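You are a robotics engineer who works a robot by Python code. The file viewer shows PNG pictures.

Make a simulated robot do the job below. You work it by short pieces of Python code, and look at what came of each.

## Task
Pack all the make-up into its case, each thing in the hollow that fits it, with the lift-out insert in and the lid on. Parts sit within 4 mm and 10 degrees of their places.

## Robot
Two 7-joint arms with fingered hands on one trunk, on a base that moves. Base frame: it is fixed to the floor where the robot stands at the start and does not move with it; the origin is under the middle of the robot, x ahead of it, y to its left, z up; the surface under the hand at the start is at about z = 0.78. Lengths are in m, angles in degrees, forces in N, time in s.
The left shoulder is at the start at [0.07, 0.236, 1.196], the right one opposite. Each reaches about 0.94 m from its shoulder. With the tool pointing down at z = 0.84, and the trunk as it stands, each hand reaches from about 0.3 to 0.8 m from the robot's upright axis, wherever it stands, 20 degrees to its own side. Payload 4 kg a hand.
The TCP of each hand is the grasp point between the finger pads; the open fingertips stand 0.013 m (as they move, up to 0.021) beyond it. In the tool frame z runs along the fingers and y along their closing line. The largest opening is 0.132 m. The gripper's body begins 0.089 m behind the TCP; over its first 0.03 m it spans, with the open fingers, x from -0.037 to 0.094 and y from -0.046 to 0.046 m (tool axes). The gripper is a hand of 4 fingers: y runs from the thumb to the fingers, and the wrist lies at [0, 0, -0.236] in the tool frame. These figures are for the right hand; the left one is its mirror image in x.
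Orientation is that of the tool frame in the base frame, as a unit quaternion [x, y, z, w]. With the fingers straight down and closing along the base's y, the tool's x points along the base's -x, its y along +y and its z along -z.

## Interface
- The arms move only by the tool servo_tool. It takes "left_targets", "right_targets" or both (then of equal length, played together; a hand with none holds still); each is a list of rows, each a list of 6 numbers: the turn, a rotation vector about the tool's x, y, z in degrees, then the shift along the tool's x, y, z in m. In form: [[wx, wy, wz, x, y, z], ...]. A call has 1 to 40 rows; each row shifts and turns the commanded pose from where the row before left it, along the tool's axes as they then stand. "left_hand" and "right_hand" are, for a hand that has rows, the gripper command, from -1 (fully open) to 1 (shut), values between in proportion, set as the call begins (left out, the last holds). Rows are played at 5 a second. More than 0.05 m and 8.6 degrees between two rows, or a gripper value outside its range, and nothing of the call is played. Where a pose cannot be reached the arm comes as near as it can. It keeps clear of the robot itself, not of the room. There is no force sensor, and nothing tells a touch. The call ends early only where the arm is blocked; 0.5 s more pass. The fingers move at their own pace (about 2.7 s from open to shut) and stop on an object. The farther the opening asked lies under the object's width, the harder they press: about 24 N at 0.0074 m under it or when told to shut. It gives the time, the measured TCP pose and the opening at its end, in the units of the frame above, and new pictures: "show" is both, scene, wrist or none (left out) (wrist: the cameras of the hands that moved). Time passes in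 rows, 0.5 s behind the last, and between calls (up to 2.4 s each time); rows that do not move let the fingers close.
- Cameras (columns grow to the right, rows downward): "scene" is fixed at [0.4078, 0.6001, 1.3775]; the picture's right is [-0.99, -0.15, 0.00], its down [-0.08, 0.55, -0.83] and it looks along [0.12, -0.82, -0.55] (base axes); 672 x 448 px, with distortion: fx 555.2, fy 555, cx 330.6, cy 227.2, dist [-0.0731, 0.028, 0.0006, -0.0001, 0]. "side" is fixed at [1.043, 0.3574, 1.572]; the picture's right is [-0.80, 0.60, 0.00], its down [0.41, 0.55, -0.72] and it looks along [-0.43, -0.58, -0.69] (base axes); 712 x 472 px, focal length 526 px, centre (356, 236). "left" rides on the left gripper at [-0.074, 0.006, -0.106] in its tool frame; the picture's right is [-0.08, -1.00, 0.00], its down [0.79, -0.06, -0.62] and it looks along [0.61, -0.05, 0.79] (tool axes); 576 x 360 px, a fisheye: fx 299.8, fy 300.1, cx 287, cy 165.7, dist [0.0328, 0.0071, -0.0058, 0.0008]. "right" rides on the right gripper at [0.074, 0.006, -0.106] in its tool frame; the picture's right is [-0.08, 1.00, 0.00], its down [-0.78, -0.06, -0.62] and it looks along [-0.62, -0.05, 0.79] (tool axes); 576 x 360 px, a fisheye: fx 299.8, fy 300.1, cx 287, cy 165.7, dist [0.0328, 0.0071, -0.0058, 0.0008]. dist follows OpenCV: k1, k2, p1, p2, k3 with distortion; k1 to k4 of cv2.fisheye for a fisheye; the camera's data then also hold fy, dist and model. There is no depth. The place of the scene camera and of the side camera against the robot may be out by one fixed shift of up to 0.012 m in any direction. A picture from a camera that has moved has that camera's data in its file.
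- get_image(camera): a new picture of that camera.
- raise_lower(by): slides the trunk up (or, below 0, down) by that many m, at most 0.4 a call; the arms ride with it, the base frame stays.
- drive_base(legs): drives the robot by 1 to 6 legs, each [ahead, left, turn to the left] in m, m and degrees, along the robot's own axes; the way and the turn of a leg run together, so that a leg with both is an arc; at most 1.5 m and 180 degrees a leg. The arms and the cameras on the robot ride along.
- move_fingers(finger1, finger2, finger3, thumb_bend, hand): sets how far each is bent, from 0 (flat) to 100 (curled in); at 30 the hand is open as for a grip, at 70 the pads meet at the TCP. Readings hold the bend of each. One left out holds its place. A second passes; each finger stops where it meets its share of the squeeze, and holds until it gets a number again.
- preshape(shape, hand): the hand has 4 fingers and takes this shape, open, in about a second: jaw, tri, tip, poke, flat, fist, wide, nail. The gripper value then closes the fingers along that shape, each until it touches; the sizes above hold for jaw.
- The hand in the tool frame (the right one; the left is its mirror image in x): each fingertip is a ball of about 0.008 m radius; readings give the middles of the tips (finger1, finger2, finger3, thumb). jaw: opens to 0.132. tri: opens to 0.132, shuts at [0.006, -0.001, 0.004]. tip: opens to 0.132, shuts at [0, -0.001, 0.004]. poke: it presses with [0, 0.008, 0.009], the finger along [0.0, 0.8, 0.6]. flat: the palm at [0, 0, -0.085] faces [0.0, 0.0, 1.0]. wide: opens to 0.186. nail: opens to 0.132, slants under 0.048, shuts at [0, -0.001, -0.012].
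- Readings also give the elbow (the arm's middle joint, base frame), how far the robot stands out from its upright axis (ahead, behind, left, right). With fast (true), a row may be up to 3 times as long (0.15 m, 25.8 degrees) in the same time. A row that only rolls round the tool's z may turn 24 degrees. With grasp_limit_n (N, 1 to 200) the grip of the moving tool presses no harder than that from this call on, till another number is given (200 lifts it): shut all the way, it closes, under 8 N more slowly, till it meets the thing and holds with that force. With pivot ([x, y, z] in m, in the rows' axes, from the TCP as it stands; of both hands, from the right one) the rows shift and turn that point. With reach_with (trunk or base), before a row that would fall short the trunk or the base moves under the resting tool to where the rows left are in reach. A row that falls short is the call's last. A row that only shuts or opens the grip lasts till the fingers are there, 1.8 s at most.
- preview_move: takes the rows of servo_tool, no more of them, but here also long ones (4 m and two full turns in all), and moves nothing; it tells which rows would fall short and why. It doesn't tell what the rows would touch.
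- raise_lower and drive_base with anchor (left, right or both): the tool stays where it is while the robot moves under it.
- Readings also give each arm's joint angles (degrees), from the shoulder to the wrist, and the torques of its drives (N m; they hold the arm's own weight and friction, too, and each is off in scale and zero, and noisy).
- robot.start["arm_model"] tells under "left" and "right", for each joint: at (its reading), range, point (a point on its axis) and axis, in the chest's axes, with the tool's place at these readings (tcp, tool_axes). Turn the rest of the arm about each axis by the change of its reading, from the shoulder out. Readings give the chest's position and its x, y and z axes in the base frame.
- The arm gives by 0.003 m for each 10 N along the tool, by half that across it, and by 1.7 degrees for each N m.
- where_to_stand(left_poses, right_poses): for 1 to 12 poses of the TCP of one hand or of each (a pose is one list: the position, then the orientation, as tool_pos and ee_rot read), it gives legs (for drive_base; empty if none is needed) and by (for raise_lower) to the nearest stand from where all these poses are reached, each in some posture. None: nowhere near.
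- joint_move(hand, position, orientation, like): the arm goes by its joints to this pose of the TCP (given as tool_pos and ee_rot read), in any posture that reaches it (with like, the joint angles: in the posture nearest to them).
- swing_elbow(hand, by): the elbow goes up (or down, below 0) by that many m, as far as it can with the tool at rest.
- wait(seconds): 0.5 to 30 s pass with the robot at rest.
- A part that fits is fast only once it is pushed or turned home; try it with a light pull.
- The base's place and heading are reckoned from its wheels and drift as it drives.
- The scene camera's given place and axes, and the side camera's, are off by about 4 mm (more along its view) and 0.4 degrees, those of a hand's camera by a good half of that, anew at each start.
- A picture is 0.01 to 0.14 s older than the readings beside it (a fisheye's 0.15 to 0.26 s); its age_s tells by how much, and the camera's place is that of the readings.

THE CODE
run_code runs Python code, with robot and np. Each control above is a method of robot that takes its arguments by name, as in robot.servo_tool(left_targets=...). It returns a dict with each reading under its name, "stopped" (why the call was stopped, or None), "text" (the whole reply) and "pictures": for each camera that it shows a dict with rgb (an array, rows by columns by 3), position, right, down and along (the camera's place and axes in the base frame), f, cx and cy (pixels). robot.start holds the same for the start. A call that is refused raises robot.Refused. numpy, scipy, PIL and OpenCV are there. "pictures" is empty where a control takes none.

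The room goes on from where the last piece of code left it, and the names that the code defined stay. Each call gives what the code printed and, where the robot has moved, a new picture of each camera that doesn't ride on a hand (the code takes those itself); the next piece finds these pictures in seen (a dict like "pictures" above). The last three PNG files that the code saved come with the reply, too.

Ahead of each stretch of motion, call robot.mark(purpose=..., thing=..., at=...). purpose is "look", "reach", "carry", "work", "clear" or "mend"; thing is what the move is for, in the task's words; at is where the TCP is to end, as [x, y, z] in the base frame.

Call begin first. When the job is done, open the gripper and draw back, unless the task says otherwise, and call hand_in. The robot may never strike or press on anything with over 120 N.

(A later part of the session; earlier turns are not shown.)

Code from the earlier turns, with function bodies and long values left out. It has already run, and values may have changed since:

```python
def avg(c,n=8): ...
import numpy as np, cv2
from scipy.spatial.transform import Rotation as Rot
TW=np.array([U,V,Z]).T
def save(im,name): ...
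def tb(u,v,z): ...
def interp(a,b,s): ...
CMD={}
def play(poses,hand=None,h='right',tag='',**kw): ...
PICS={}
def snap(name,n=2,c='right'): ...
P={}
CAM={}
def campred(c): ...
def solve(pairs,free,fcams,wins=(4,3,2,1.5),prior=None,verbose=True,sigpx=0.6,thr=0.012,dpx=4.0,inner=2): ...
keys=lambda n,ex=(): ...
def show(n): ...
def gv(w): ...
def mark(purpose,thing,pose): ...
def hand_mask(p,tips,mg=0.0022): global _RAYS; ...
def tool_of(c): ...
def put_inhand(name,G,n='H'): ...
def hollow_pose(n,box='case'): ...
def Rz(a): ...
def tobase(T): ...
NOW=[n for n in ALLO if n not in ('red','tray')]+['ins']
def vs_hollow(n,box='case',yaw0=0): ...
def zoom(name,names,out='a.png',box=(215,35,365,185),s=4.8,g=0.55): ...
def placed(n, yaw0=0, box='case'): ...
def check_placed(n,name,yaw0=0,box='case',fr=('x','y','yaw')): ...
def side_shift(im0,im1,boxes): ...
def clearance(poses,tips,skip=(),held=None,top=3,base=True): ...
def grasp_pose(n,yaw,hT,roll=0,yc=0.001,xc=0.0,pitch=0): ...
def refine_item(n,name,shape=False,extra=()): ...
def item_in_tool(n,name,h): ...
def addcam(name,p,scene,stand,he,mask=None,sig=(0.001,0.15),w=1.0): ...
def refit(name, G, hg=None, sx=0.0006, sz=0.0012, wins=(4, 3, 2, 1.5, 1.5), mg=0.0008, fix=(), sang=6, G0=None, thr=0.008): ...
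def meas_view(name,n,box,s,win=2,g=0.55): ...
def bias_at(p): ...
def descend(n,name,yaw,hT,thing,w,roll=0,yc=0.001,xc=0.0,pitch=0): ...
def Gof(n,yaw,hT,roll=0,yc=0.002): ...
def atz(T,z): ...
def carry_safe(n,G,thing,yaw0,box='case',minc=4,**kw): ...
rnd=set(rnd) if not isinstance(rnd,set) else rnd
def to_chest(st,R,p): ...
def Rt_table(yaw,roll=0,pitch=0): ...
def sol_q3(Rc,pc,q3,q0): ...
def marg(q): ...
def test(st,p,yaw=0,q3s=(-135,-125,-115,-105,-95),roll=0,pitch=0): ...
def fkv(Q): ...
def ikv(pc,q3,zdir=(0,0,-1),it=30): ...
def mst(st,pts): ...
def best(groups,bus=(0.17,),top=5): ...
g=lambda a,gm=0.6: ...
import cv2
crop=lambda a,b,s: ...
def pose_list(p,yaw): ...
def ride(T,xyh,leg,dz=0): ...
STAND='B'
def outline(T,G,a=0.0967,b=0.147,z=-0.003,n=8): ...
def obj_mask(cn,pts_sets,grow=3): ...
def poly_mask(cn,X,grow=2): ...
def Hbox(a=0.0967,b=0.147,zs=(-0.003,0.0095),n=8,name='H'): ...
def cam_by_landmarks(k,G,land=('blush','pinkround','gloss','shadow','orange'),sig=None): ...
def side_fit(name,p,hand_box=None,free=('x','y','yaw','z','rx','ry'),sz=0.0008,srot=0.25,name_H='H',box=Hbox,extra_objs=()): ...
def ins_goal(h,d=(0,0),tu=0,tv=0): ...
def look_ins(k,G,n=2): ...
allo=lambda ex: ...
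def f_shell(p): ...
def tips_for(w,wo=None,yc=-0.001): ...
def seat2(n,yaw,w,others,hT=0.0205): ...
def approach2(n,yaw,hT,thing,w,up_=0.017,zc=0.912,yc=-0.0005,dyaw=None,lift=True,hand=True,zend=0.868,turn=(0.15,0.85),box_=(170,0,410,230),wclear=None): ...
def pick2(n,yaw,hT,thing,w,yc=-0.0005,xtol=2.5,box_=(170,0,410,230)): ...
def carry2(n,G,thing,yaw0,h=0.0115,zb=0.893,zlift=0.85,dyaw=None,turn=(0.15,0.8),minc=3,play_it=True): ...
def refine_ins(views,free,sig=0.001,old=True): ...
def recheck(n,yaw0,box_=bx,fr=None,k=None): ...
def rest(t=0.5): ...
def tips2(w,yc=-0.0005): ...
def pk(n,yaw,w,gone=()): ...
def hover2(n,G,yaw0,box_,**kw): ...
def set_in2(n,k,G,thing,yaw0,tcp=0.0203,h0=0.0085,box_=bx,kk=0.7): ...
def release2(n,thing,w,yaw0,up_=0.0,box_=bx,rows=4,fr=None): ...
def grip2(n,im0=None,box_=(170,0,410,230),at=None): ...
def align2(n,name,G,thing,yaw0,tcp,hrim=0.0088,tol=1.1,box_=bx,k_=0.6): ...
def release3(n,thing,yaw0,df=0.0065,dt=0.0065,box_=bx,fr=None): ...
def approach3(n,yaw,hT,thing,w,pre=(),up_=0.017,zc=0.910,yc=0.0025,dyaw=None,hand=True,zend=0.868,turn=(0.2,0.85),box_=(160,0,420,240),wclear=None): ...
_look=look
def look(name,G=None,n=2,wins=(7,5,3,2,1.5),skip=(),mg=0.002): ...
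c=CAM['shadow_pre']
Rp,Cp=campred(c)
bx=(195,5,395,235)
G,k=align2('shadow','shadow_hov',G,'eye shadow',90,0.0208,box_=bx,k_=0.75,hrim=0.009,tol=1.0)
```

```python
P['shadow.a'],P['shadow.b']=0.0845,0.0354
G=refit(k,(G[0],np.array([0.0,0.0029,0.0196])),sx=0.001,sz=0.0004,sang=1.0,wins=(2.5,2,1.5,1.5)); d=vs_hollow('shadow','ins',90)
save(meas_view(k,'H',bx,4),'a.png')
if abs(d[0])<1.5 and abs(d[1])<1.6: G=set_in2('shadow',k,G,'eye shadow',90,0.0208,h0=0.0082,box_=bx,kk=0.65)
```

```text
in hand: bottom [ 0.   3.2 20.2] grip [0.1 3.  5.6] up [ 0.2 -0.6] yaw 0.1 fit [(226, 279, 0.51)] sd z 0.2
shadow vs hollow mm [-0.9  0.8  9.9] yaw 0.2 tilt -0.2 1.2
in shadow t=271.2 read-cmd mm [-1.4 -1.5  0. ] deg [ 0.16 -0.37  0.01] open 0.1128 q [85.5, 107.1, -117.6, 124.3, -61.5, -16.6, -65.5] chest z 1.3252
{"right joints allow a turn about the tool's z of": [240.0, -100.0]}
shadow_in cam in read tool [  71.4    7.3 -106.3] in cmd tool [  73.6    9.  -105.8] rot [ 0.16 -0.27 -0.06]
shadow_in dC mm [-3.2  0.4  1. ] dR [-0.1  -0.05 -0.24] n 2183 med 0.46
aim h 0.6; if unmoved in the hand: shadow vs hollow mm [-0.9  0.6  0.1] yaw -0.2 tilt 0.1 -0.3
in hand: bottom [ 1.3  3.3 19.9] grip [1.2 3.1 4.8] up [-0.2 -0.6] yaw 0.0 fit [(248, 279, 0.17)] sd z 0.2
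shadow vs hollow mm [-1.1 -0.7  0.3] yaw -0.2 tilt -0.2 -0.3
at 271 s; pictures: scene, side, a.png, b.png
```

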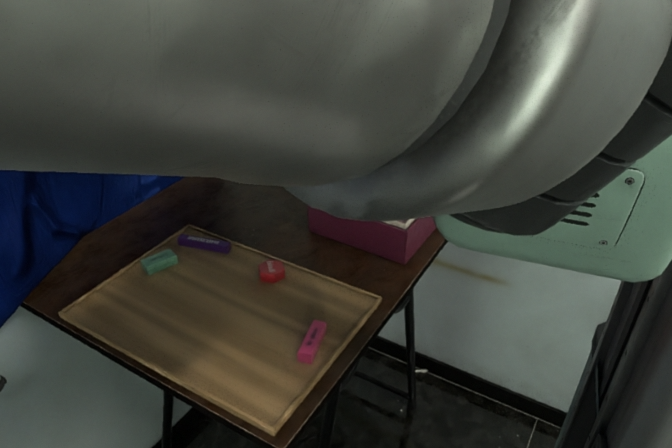

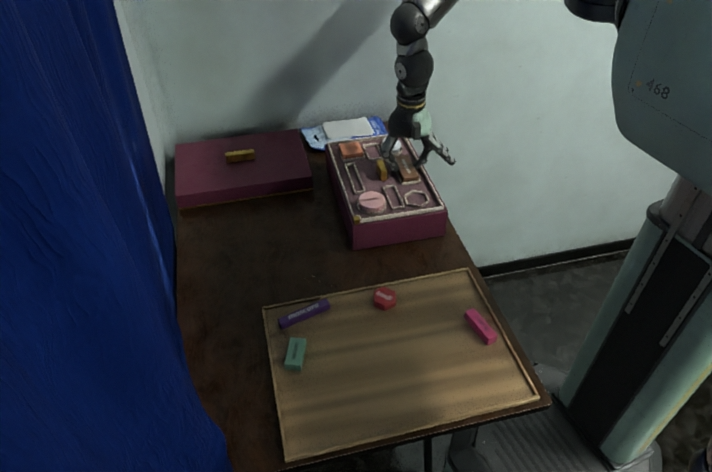

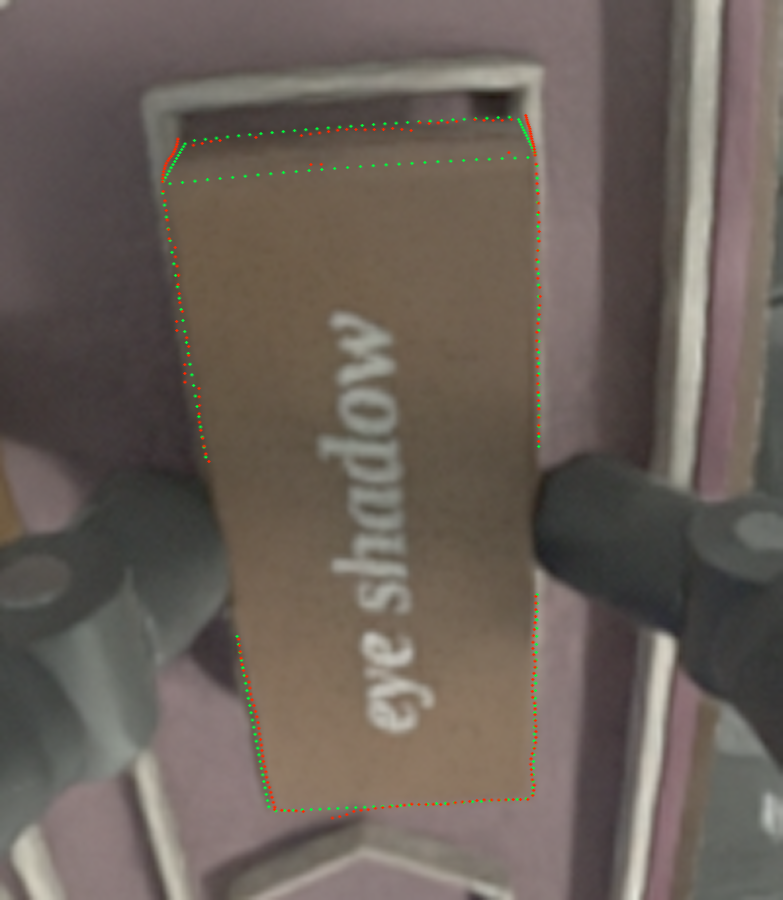

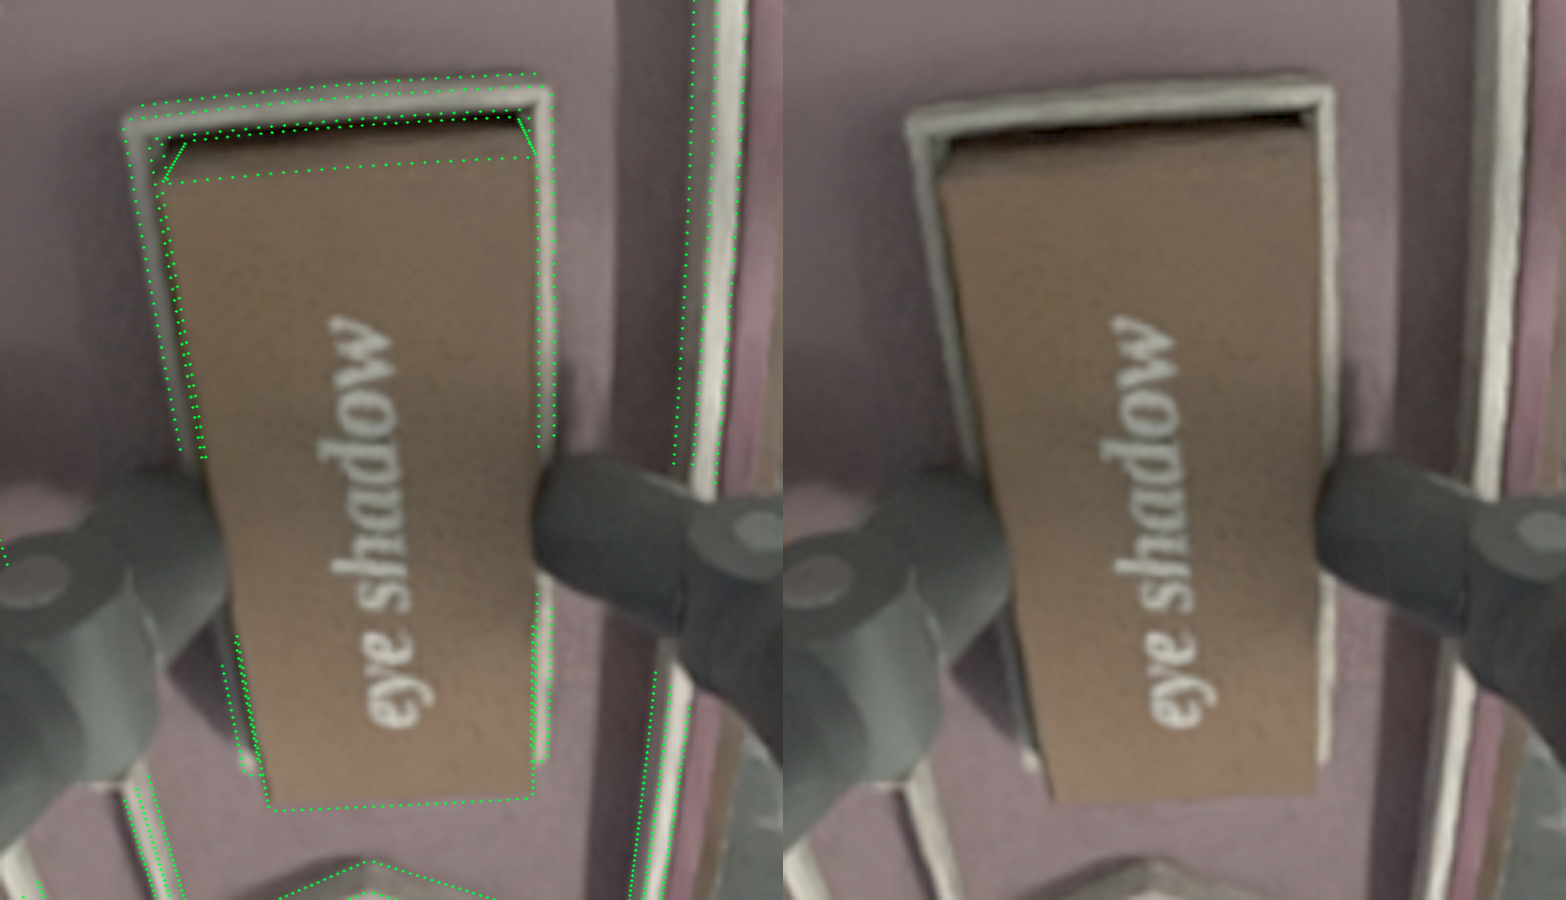

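```python
def release4(n,thing,w,yaw0,hold=6,lift=0.026,box_=bx,fr=None,side=(0,0)):
    T=CMD['right']; T1=(T[0],T[1]+tb(side[0],side[1],lift)); mark('clear',thing,T1)
    ps=[T]*hold+[interp(T,T1,0.15),interp(T,T1,0.55),T1]
    r=play(ps,hand=gv(w),tag='release '+n); print(np.round(np.array(r['right_fingertips'])*1000,1).tolist())
    m=placed(n,yaw0,'ins'); P[m+'.x'],P[m+'.y']=0.5*(P[m+'.x']+P['H.x']),0.5*(P[m+'.y']+P['H.y'])
    look(n+'_rel',skip=(m,)); PICS[n+'_rel']['contact']=True; check_placed(n,n+'_rel',yaw0,'ins',fr=fr or (('x','y','dz','rx','ry') if n in rnd else ('x','y','yaw','dz','rx','ry'))); zoom(n+'_rel',['ins',m],'c.png',box_,4)
    P[m+'.dz']=P[m+'.rx']=P[m+'.ry']=0.0
Tt=tobase(tool_of(CAM['shadow_in'])); cl=clearance([Tt],tips_for(0.046),top=5); print(cl)
assert all(c_[1]>0 for c_ in cl if 'handle' in c_[0] or 'edge' in c_[0])
release4('shadow','eye shadow',0.046,90,box_=(195,0,395,215))
```

```text
[('ins:shadow:f2', 1.2, 0), ('shell:wall:f2', 9.0, 0), ('oval_p::f4', 65.3, 0), ('orange_p::f4', 76.4, 0), ('pinkround_p::f4', 81.5, 0)]
release shadow t=274.5 read-cmd mm [-1.5  0.   1.4] deg [ 0.16 -0.37  0.01] open 0.0463 q [86.5, 109.8, -111.7, 127.3, -68.2, -14.4, -63.6] chest z 1.3218
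{"right joints allow a turn about the tool's z of": [230.0, -110.0]}
[[22.7, 103.0, -12.0], [-0.2, 30.4, 5.5], [-22.8, 103.2, -12.2], [-0.1, -33.2, 4.9]]
shadow_rel cam in read tool [  75.     5.8 -107. ] in cmd tool [  75.6    7.5 -108. ] rot [ 0.25 -0.32 -0.04]
shadow_rel dC mm [-3.8  0.6 -0.5] dR [-0.04 -0.02 -0.18] n 2160 med 0.47
shadow placed: off mm [-2.2  0.5  0.6] yaw 0.0 tilt -3.3 3.6 [(236, 273, 0.29390341648450935)]
at 274 s; pictures: scene, side, c.png
```

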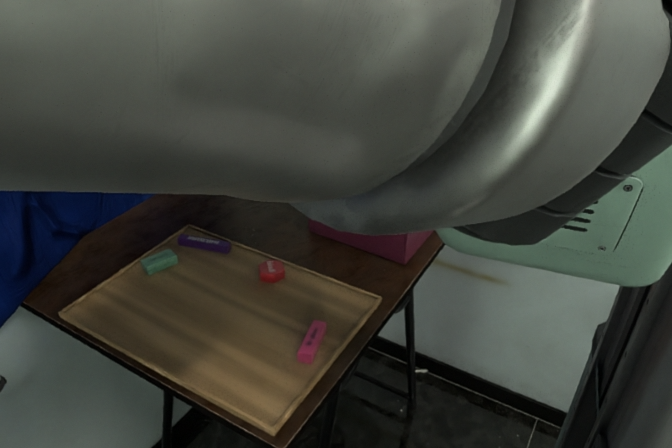

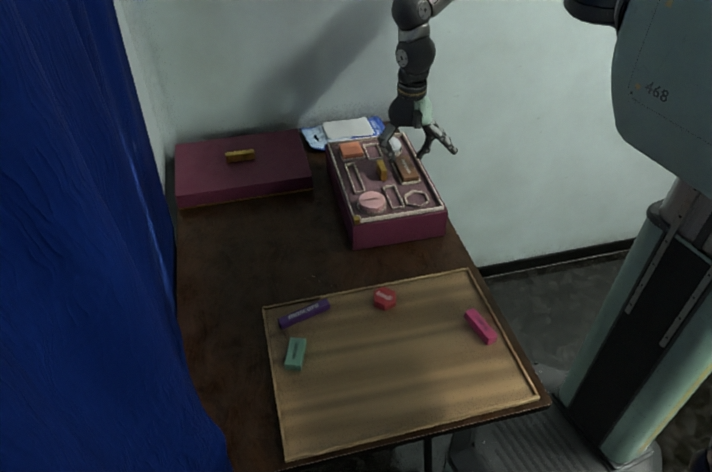

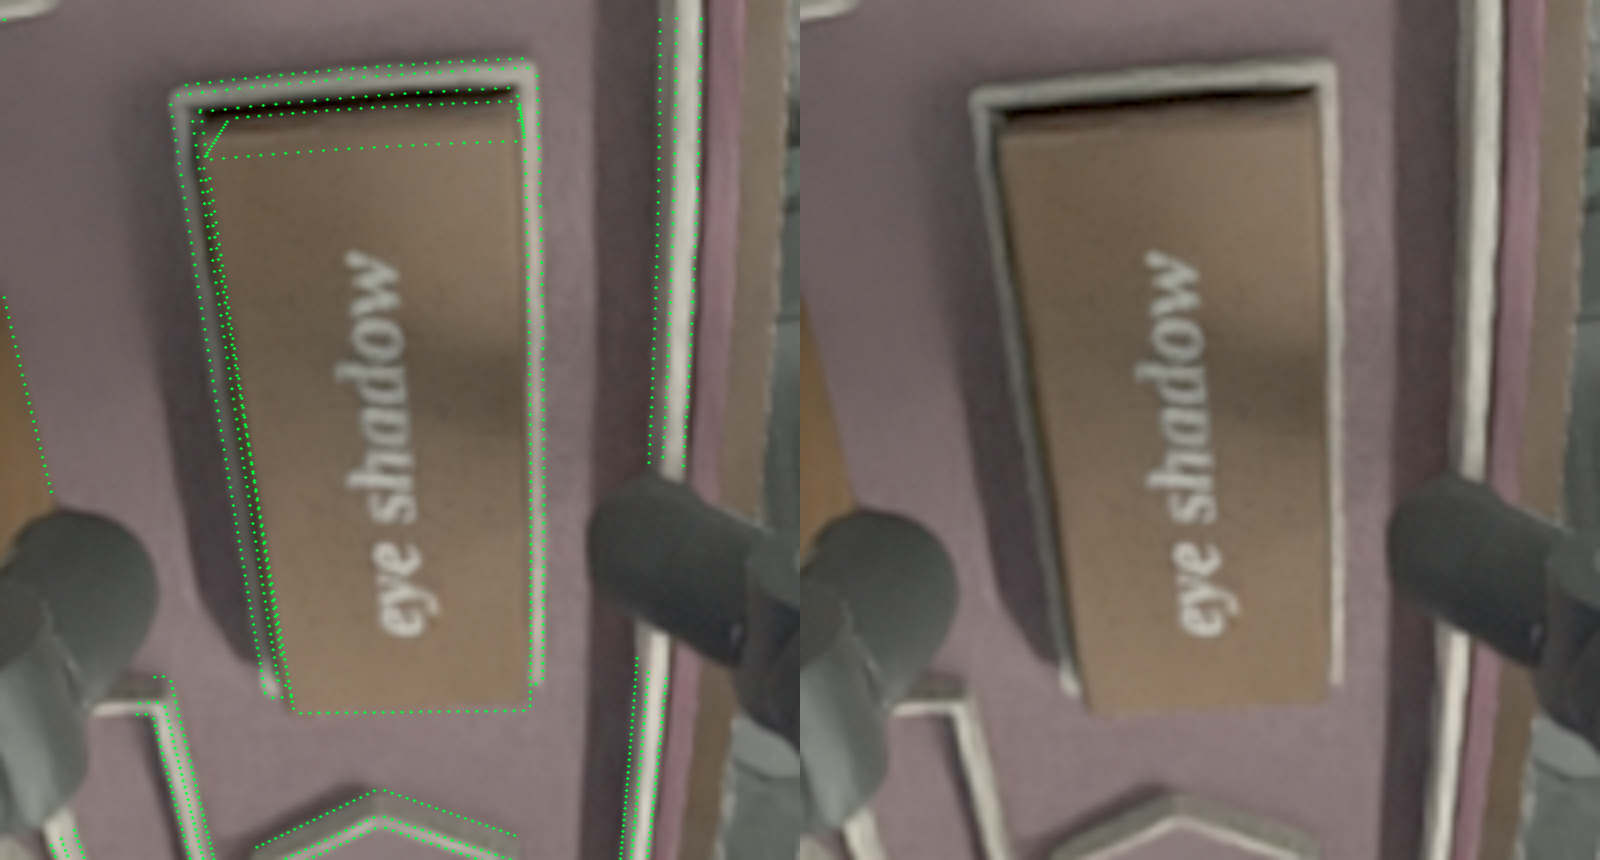

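```python
m='shadow_p'; Rh,t=hollow_pose('shadow','ins'); P[m+'.x'],P[m+'.y']=t[0]-0.001,t[1]; P[m+'.yaw']=P['ins.yaw']+90
check_placed('shadow','shadow_rel',90,'ins',fr=('x','y','yaw'))
save(meas_view('shadow_rel',m,(215,0,375,195),5),'a.png')
p=avg('side',3); PICS['side_sh']=p
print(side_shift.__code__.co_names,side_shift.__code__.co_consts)
gr=lambda p_: (p_['rgbf'] if 'rgbf' in p_ else p_['rgb']).astype(np.float32).mean(2)
def ecc(a,b,box):
    A=a[box[1]:box[3],box[0]:box[2]].copy(); B=b[box[1]:box[3],box[0]:box[2]].copy(); W=np.eye(2,3,dtype=np.float32)
    cc,W=cv2.findTransformECC(A,B,W,cv2.MOTION_TRANSLATION,(3,100,1e-6),None,3); return round(cc,3),np.round(W[:,2],2)
for nm,box in [('case near-left corner',(340,226,366,256)),('case near-right corner',(430,214,452,243)),('case far-left',(318,144,331,175)),('lid',(170,135,260,212)),('insert handle',(374,156,390,184))]:
    try: print(nm,ecc(gr(PICS['side_c2']),gr(p),box))
    except Exception as e: print(nm,'fail')
```

```text
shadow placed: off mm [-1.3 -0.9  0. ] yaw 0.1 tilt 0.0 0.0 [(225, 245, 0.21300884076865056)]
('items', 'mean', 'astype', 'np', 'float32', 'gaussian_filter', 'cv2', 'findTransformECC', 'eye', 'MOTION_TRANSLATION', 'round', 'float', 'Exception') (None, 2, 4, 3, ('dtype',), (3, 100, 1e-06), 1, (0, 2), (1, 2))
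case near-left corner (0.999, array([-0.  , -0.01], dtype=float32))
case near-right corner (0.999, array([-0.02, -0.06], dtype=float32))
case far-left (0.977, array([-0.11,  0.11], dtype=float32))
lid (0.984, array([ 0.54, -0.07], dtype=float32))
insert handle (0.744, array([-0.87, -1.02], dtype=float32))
at 274 s; pictures: a.png
```

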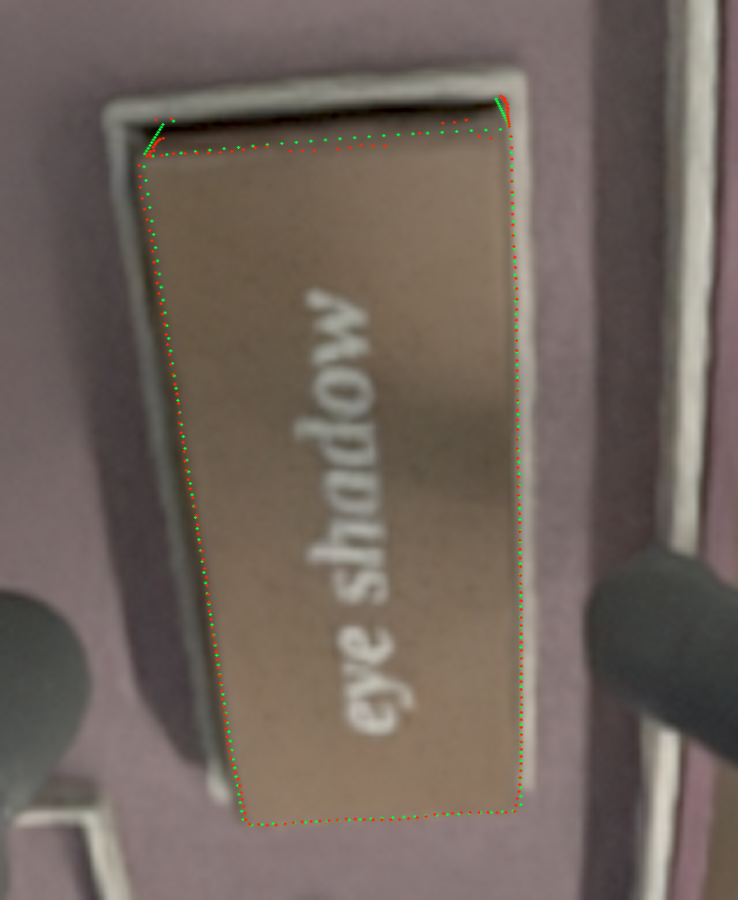

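```python
c0=np.array([P['ins.x'],P['ins.y'],0]); dx=np.array([0.0018,0,0]); dyw=0.2
for o in ['ins']+[o for o in NOW if o.endswith('_p')]:
    q=c0+dx+Rz(dyw)@(np.array([P[o+'.x'],P[o+'.y'],0])-c0); P[o+'.x'],P[o+'.y']=q[0],q[1]; P[o+'.yaw']+=dyw
for k in ('shadow_hov','shadow_rim','shadow_in','shadow_rel'):
    c=CAM[k]; c['C']=c0+dx+Rz(dyw)@(c['C']-c0); c['R']=Rz(dyw)@c['R']
    print(k,np.round((c['C']-campred(c)[1])*1000,1),np.round(np.degrees(Rot.from_matrix(c['R']@campred(c)[0].T).as_rotvec()),2))
approach3('blush',75.8,0.0195,'red hexagonal box',0.055,zc=0.908)
```

```text
shadow_hov [-1.2 -0.8  1.4] [-0.06 -0.    0.02]
shadow_rim [-0.8  0.5  0.4] [-0.09  0.03 -0.01]
shadow_in [-1.2  0.1  1. ] [-0.1  -0.05 -0.04]
shadow_rel [-1.8  0.4 -0.5] [-0.04 -0.02  0.02]
14 clear [('blush::f2', 6.2, 11), ('pinkround_p::f4', 22.0, 2), ('shadow_p::f2', 25.5, 0), ('ins:handle:f4', 27.7, 0)] | at grasp [('tray::f4', 18.4, 0), ('mascara::f4', 54.5, 0), ('ins:edge:f1', 135.3, 0)]
pre blush t=278.2 read-cmd mm [-2.3  0.6  2. ] deg [ 0.2  -0.15 -0.39] open 0.0544 q [78.2, 45.0, -111.3, 109.6, -64.1, -18.0, -2.9] chest z 1.3237
{"right joints allow a turn about the tool's z of": [180.0, -180.0]}
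[[23.0, 101.8, -12.4], [0.3, 34.8, 5.2], [-22.9, 101.4, -12.3], [0.1, -37.3, 2.8]]
blush_pre cam in read tool [  73.9    7.3 -105.9] in cmd tool [  74.2    9.5 -107.7] rot [ 0.36  0.03 -0.37]
blush_pre dC mm [-1.2 -0.3 -2.9] dR [ 0.58 -0.59  0.09] n 773 med 0.71
blush {'x': 622.2, 'y': 115.2, 'yaw': 14.7, 'R': 23.8, 'h': 16.8}
(121, 208, 0.8415079398269518)
blush in tool mm [ 1.2  3.7 18.2] tool yaw 76.0 tool z [ 0.02  0.01 -1.  ]
at 278 s; pictures: scene, side, a.png
```

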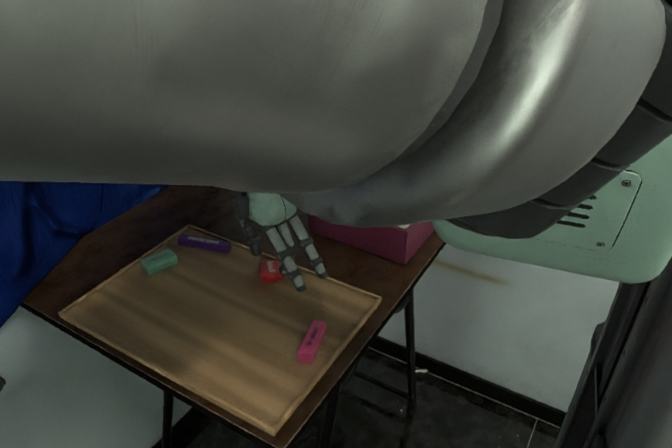

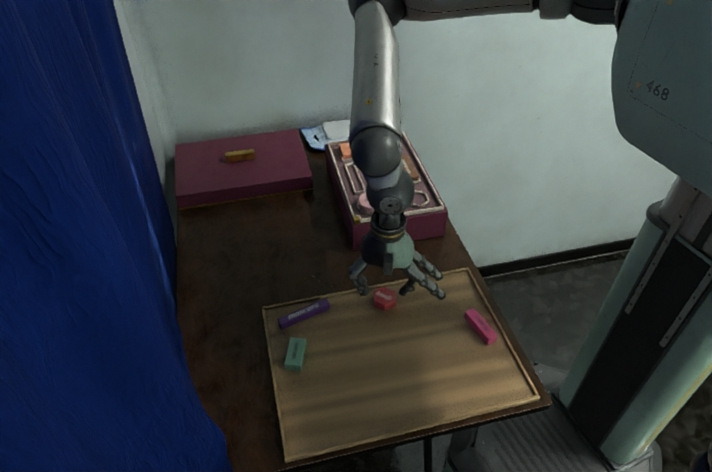

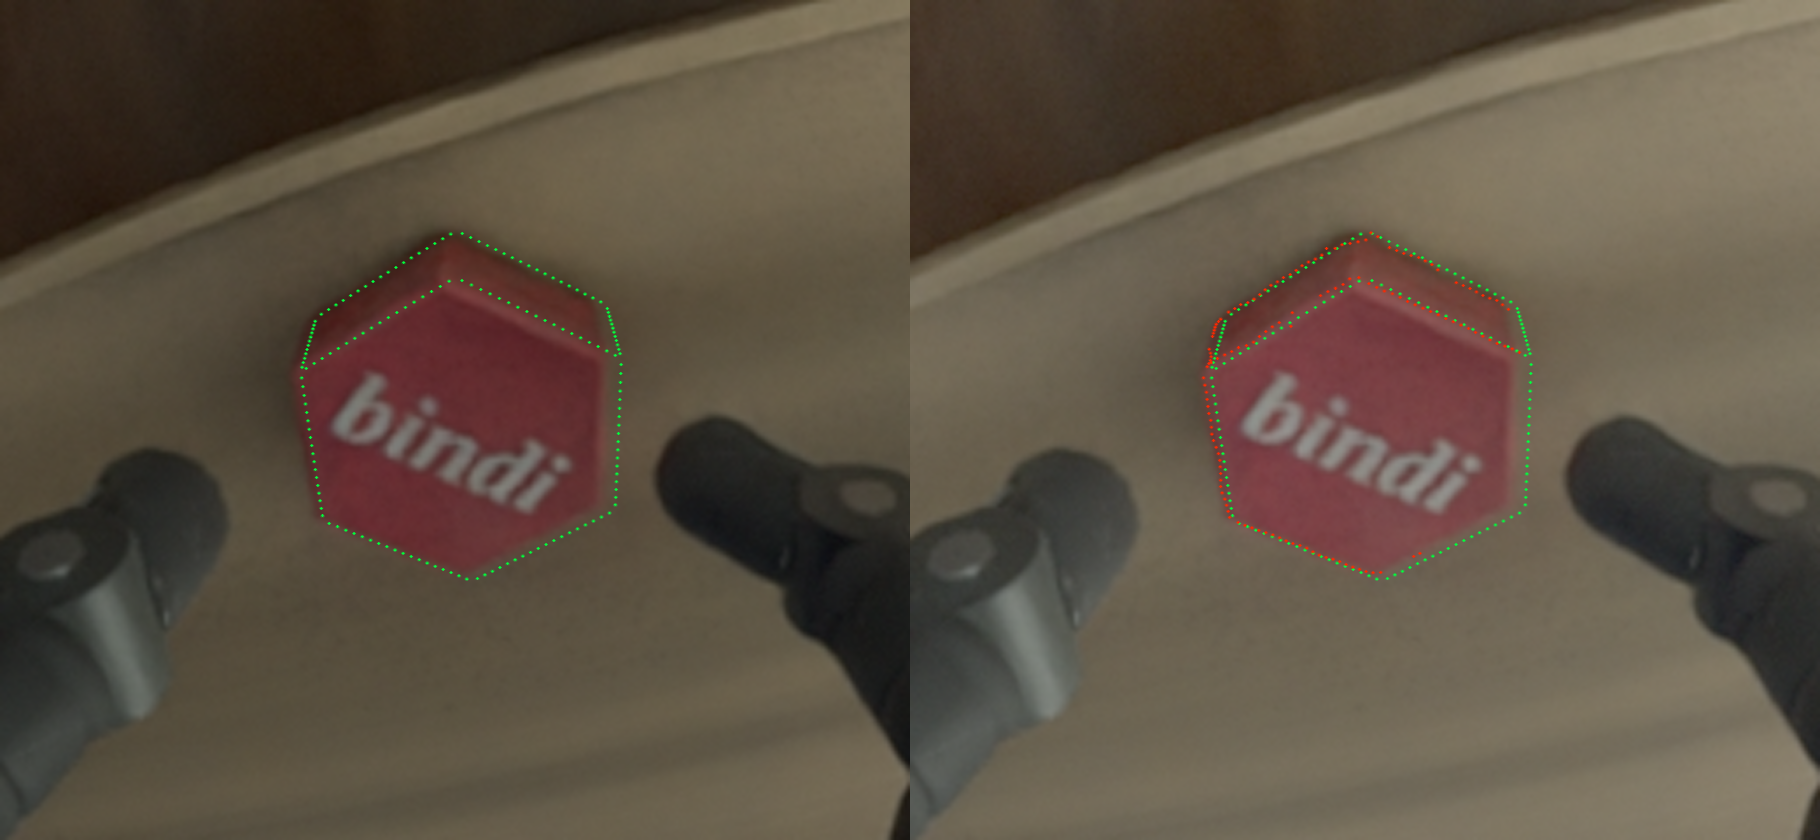

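```python
DCT=np.array([-0.0015,0.0008,0.0013])
def look(name,G=None,n=2,wins=(7,5,3,2,1.5),skip=(),mg=0.002):
    if (CMD['right'][1]@TW)[1]>0.03:
        snap(name,n); p=PICS[name]; addcam(name,p,list(NOW)+(['H'] if G is not None else []),STAND,'r',mask=hand_mask(p,p['read']['right_fingertips'],mg))
        c=CAM[name]; Rp,Cp=campred(c); c['R'],c['C']=Rp,Cp+DCT
        if G is not None: put_inhand(name,G)
    else: _look(name,G,n,wins,skip,mg)
c=CAM['blush_pre']; Rp,Cp=campred(c); c['R'],c['C']=Rp,Cp+DCT
P['blush.R'],P['blush.h'],P['blush.yaw']=0.0237,0.0171,15.8
def fit_item(n,name,extra=(),shape=True,wins=(6,4,3,2,1.5,1.5)):
    solve([(name,n)],[n+'.x',n+'.y']+([] if n in rnd else [n+'.yaw']),[],wins=wins,dpx=2,verbose=False)
    if shape:
        ks=[k for k in keys(n) if not(n in rnd and k.endswith('yaw'))]; pr={k:(P[k],0.0004) for k in ks if k.split('.')[1] not in('x','y','yaw')}
        st_,sd=solve([(name,n)],ks,[],wins=(2,1.5,1.5),dpx=2,prior=pr,verbose=False); print(list(st_.values()))
    show(n)
def refine_item(n,name,shape=False,extra=()): fit_item(n,name,extra,shape)
refine_item('blush','blush_pre',True); item_in_tool('blush','blush_pre',0.0145)
save(meas_view('blush_pre','blush',(200,30,380,200),5),'a.png')
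```

```text
[(203, 206, 0.2328756686706769)]
blush {'x': 622.5, 'y': 116.0, 'yaw': 15.3, 'R': 23.8, 'h': 16.7}
blush in tool mm [-0.2  2.3 21.5] tool yaw 75.9 tool z [ 0.009  0.    -1.   ]
at 278 s; pictures: a.png
```

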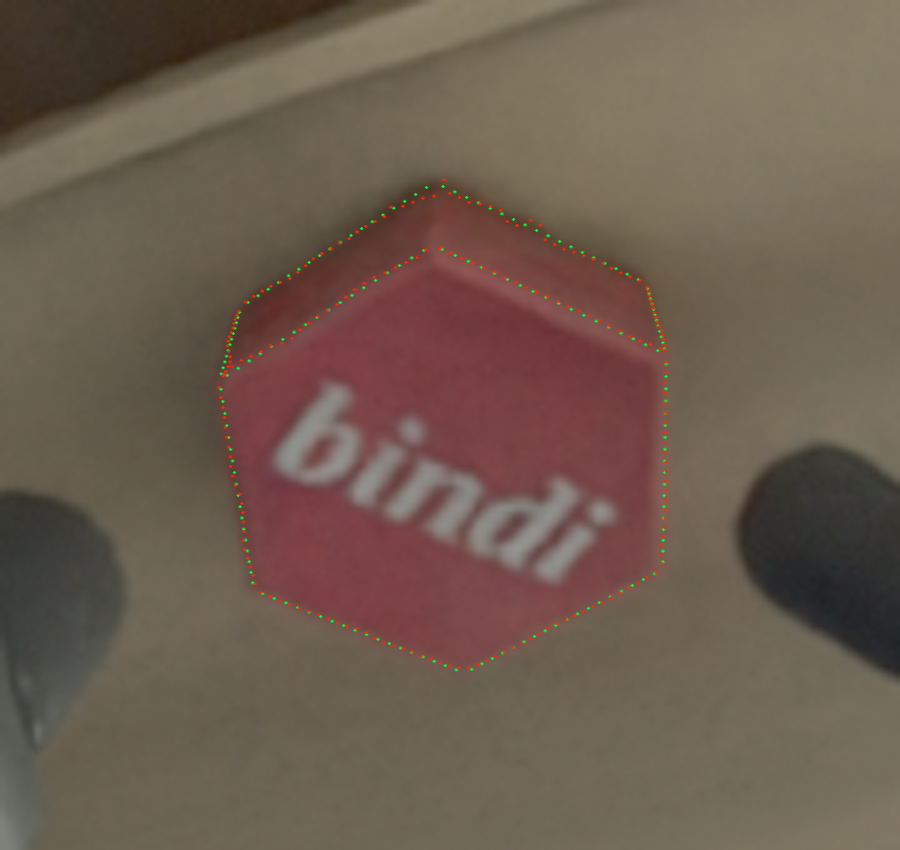

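```python
G,G0=pick2('blush',P['blush.yaw']+60,0.019,'bindi box',0.055,yc=0.002,box_=(190,20,390,230),xtol=3.0)
```

```text
clear [('blush::f2', 2.0, 2), ('tray::f4', 20.0, 3), ('mascara::f4', 50.9, 3)]
at blush t=279.5 read-cmd mm [-2.3  0.3  0.4] deg [ 0.44  0.03 -0.03] open 0.0544 q [76.1, 44.1, -111.7, 106.9, -62.2, -18.7, -3.8] chest z 1.3237
{"right joints allow a turn about the tool's z of": [180.0, -180.0]}
blush_at cam in read tool [  74.1    6.  -108.3] in cmd tool [  74.3    9.1 -108.7] rot [ 0.43 -0.1  -0.14]
[(220, 226, 0.2179503905688754)]
blush {'x': 622.4, 'y': 117.4, 'yaw': 15.8, 'R': 24.1, 'h': 16.7}
blush in tool mm [-0.8  3.   5.4] tool yaw 75.1 tool z [ 0.007  0.002 -1.   ]
pinch t 280.8 [[23.0, 101.8, -12.4], [0.2, 29.0, 5.6], [-22.9, 101.4, -12.3], [0.2, -26.1, 5.5]] [1.0, 57.0, 1.0, 62.0] 0.1163
blush_grip cam in read tool [  74.5    6.2 -107.4] in cmd tool [  74.6    9.  -109.4] rot [ 0.47 -0.11 -0.07]
in hand: bottom [-0.9  2.9 19.7] grip [-0.8  2.7  5.3] up [ 0.3 -0.8] yaw -120.6 fit [(189, 190, 0.15)] sd z 0.3
at 281 s; pictures: scene, side, a.png
```

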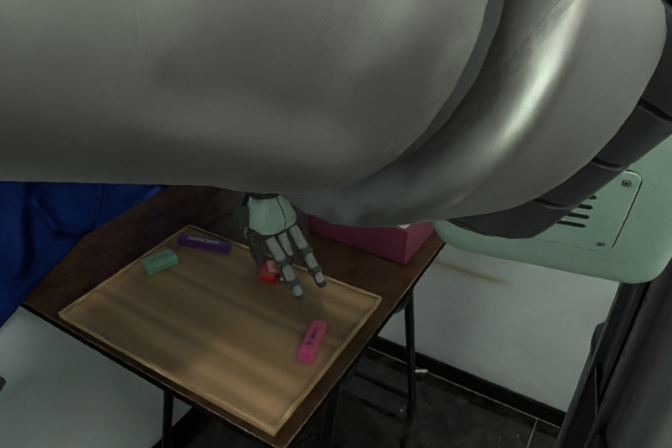

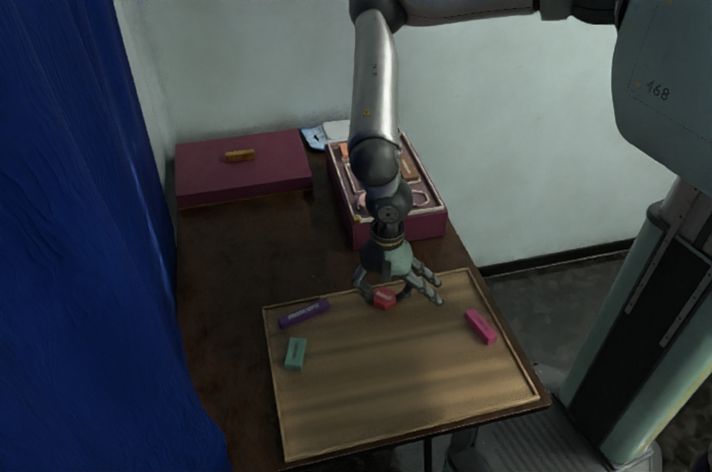

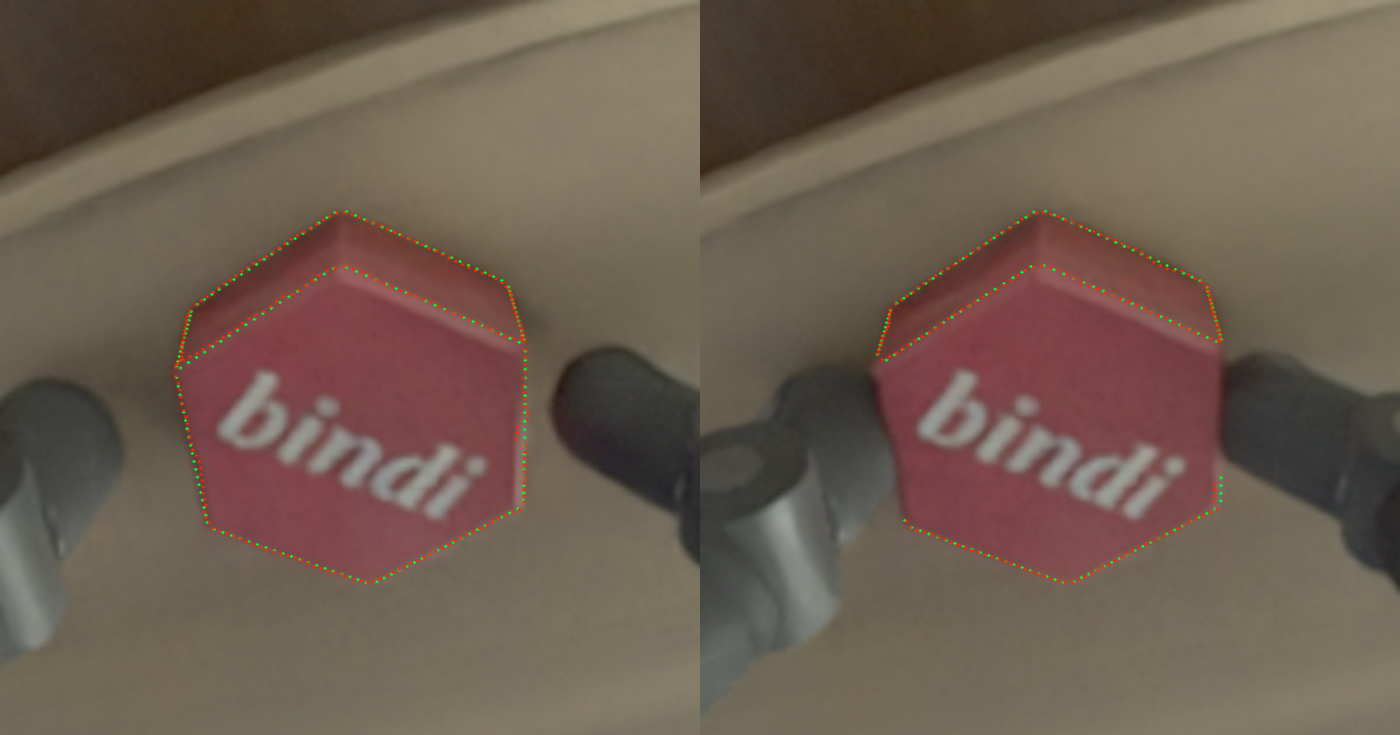

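```python
P['blush.R']=0.02385; G=refit('blush_grip',G,sx=0.001,sz=0.0008,sang=1.5,wins=(2,1.5,1.5))
carry2('blush',G,'bindi box',150,zb=0.884,h=0.0113)
bx=(205,25,385,215)
G,d=hover2('blush',G,150,bx)
```

```text
in hand: bottom [-0.5  2.9 19. ] grip [-0.3  2.7  4.3] up [ 0.7 -0.8] yaw -120.4 fit [(190, 190, 0.15)] sd z 0.3
13 end yaw 28.8 [ 0.8  0.7 -0. ] clear [('ins:blush:held', 3.5, 11), ('shell:wall:held', 14.1, 11), ('ins:edge:held', 23.6, 8), ('shadow_p::f4', 28.4, 11), ('pinkround_p::f4', 34.7, 7)]
seated [('ins:blush:f2', -0.6, 0), ('shell:wall:f4', 9.2, 0), ('shadow_p::f4', 24.4, 0), ('pinkround_p::f4', 50.6, 0)]
hover blush t=284.1 read-cmd mm [-1.  -0.2  0.9] deg [ 0.13 -0.28 -0.21] open 0.1162 q [78.8, 92.3, -111.3, 134.7, -65.9, -22.6, 19.9] chest z 1.3252
{"right joints allow a turn about the tool's z of": [150.0, -190.0]}
blush_hov cam in read tool [  74.5    6.2 -106.9] in cmd tool [  76.1    6.5 -107.4] rot [ 0.06 -0.36 -0.26]
blush_hov dC mm [-1.6  0.7  0.5] dR [-0.23  0.23 -0.03] n 1865 med 0.45
in hand: bottom [-0.3  3.2 18.9] grip [-0.1  3.   5. ] up [ 0.5 -1. ] yaw -119.7 fit [(189, 189, 0.19)] sd z 0.2
blush vs hollow mm [-1.3  0.2 11. ] yaw -0.7 tilt -0.0 -0.1
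at 284 s; pictures: scene, side, a.png
```

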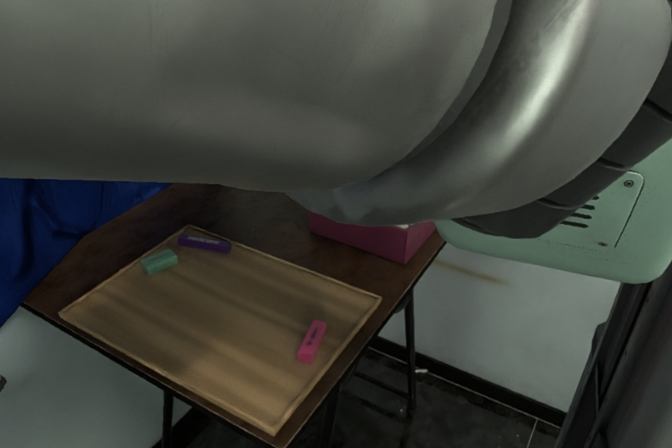

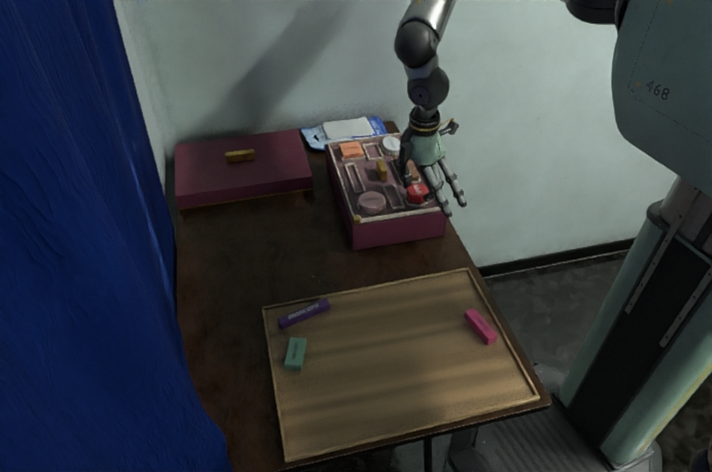

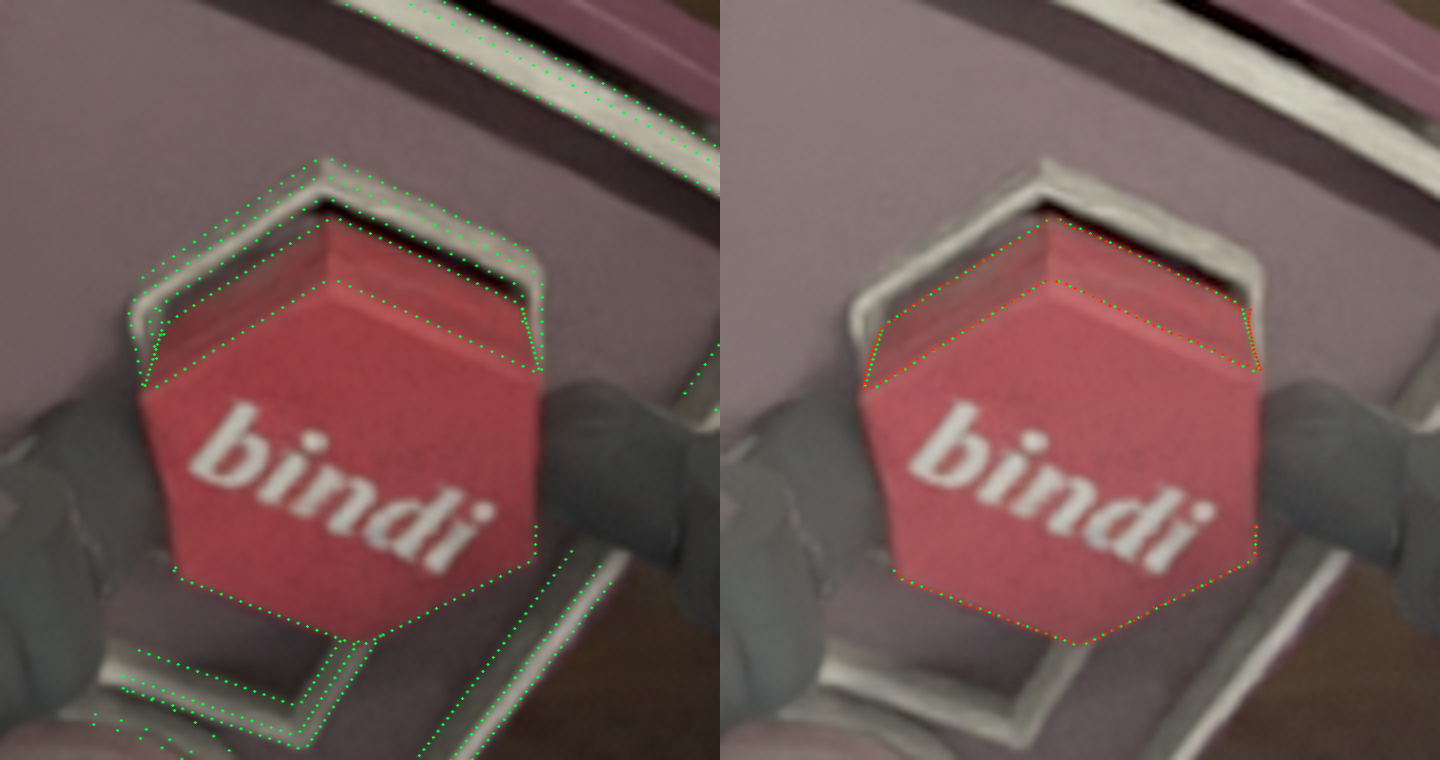

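```python
G,k=align2('blush','blush_hov',G,'bindi box',150,0.0208,box_=bx,k_=0.6,hrim=0.0088,tol=1.15)
```

```text
rim blush t=285.0 read-cmd mm [-1.5 -0.7  1.7] deg [-0.12 -0.29  0.01] open 0.1162 q [78.7, 92.0, -111.4, 134.3, -65.7, -22.6, 19.2] chest z 1.3251
{"right joints allow a turn about the tool's z of": [150.0, -190.0]}
blush_rim cam in read tool [  73.7    6.1 -105.8] in cmd tool [  75.8    6.  -107.2] rot [-0.02 -0.29 -0.06]
blush_rim dC mm [-1.   1.1  1.2] dR [-0.23  0.16  0.01] n 1864 med 0.52
in hand: bottom [-0.3  3.2 18.9] grip [-0.1  2.9  5. ] up [ 0.5 -1.1] yaw -119.6 fit [(189, 190, 0.18)] sd z 0.2
blush vs hollow mm [0.4 0.1 9.2] yaw -0.3 tilt 0.1 -0.0
in blush t=286.1 read-cmd mm [-1.8 -0.2  1.1] deg [-0.3  -0.24  0.2 ] open 0.1162 q [77.7, 91.4, -112.1, 133.4, -64.0, -23.4, 18.5] chest z 1.3251
{"right joints allow a turn about the tool's z of": [150.0, -190.0]}
blush_in cam in read tool [  74.     4.9 -106.4] in cmd tool [  76.1    5.3 -107.2] rot [-0.17 -0.24  0.14]
blush_in dC mm [-1.1  1.   2.5] dR [-0.13  0.11  0.01] n 1894 med 0.47
aim h 1.9; if unmoved in the hand: blush vs hollow mm [-0.1 -0.2  3.3] yaw -0.3 tilt 0.1 -0.1
in hand: bottom [-0.   3.1 18.8] grip [0.  2.8 4.8] up [ 0.2 -1.1] yaw -119.4 fit [(184, 188, 0.28)] sd z 0.3
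blush vs hollow mm [-0.3 -0.4  3.4] yaw -0.5 tilt -0.0 0.2
at 286 s; pictures: scene, side, a.png, b.png
```

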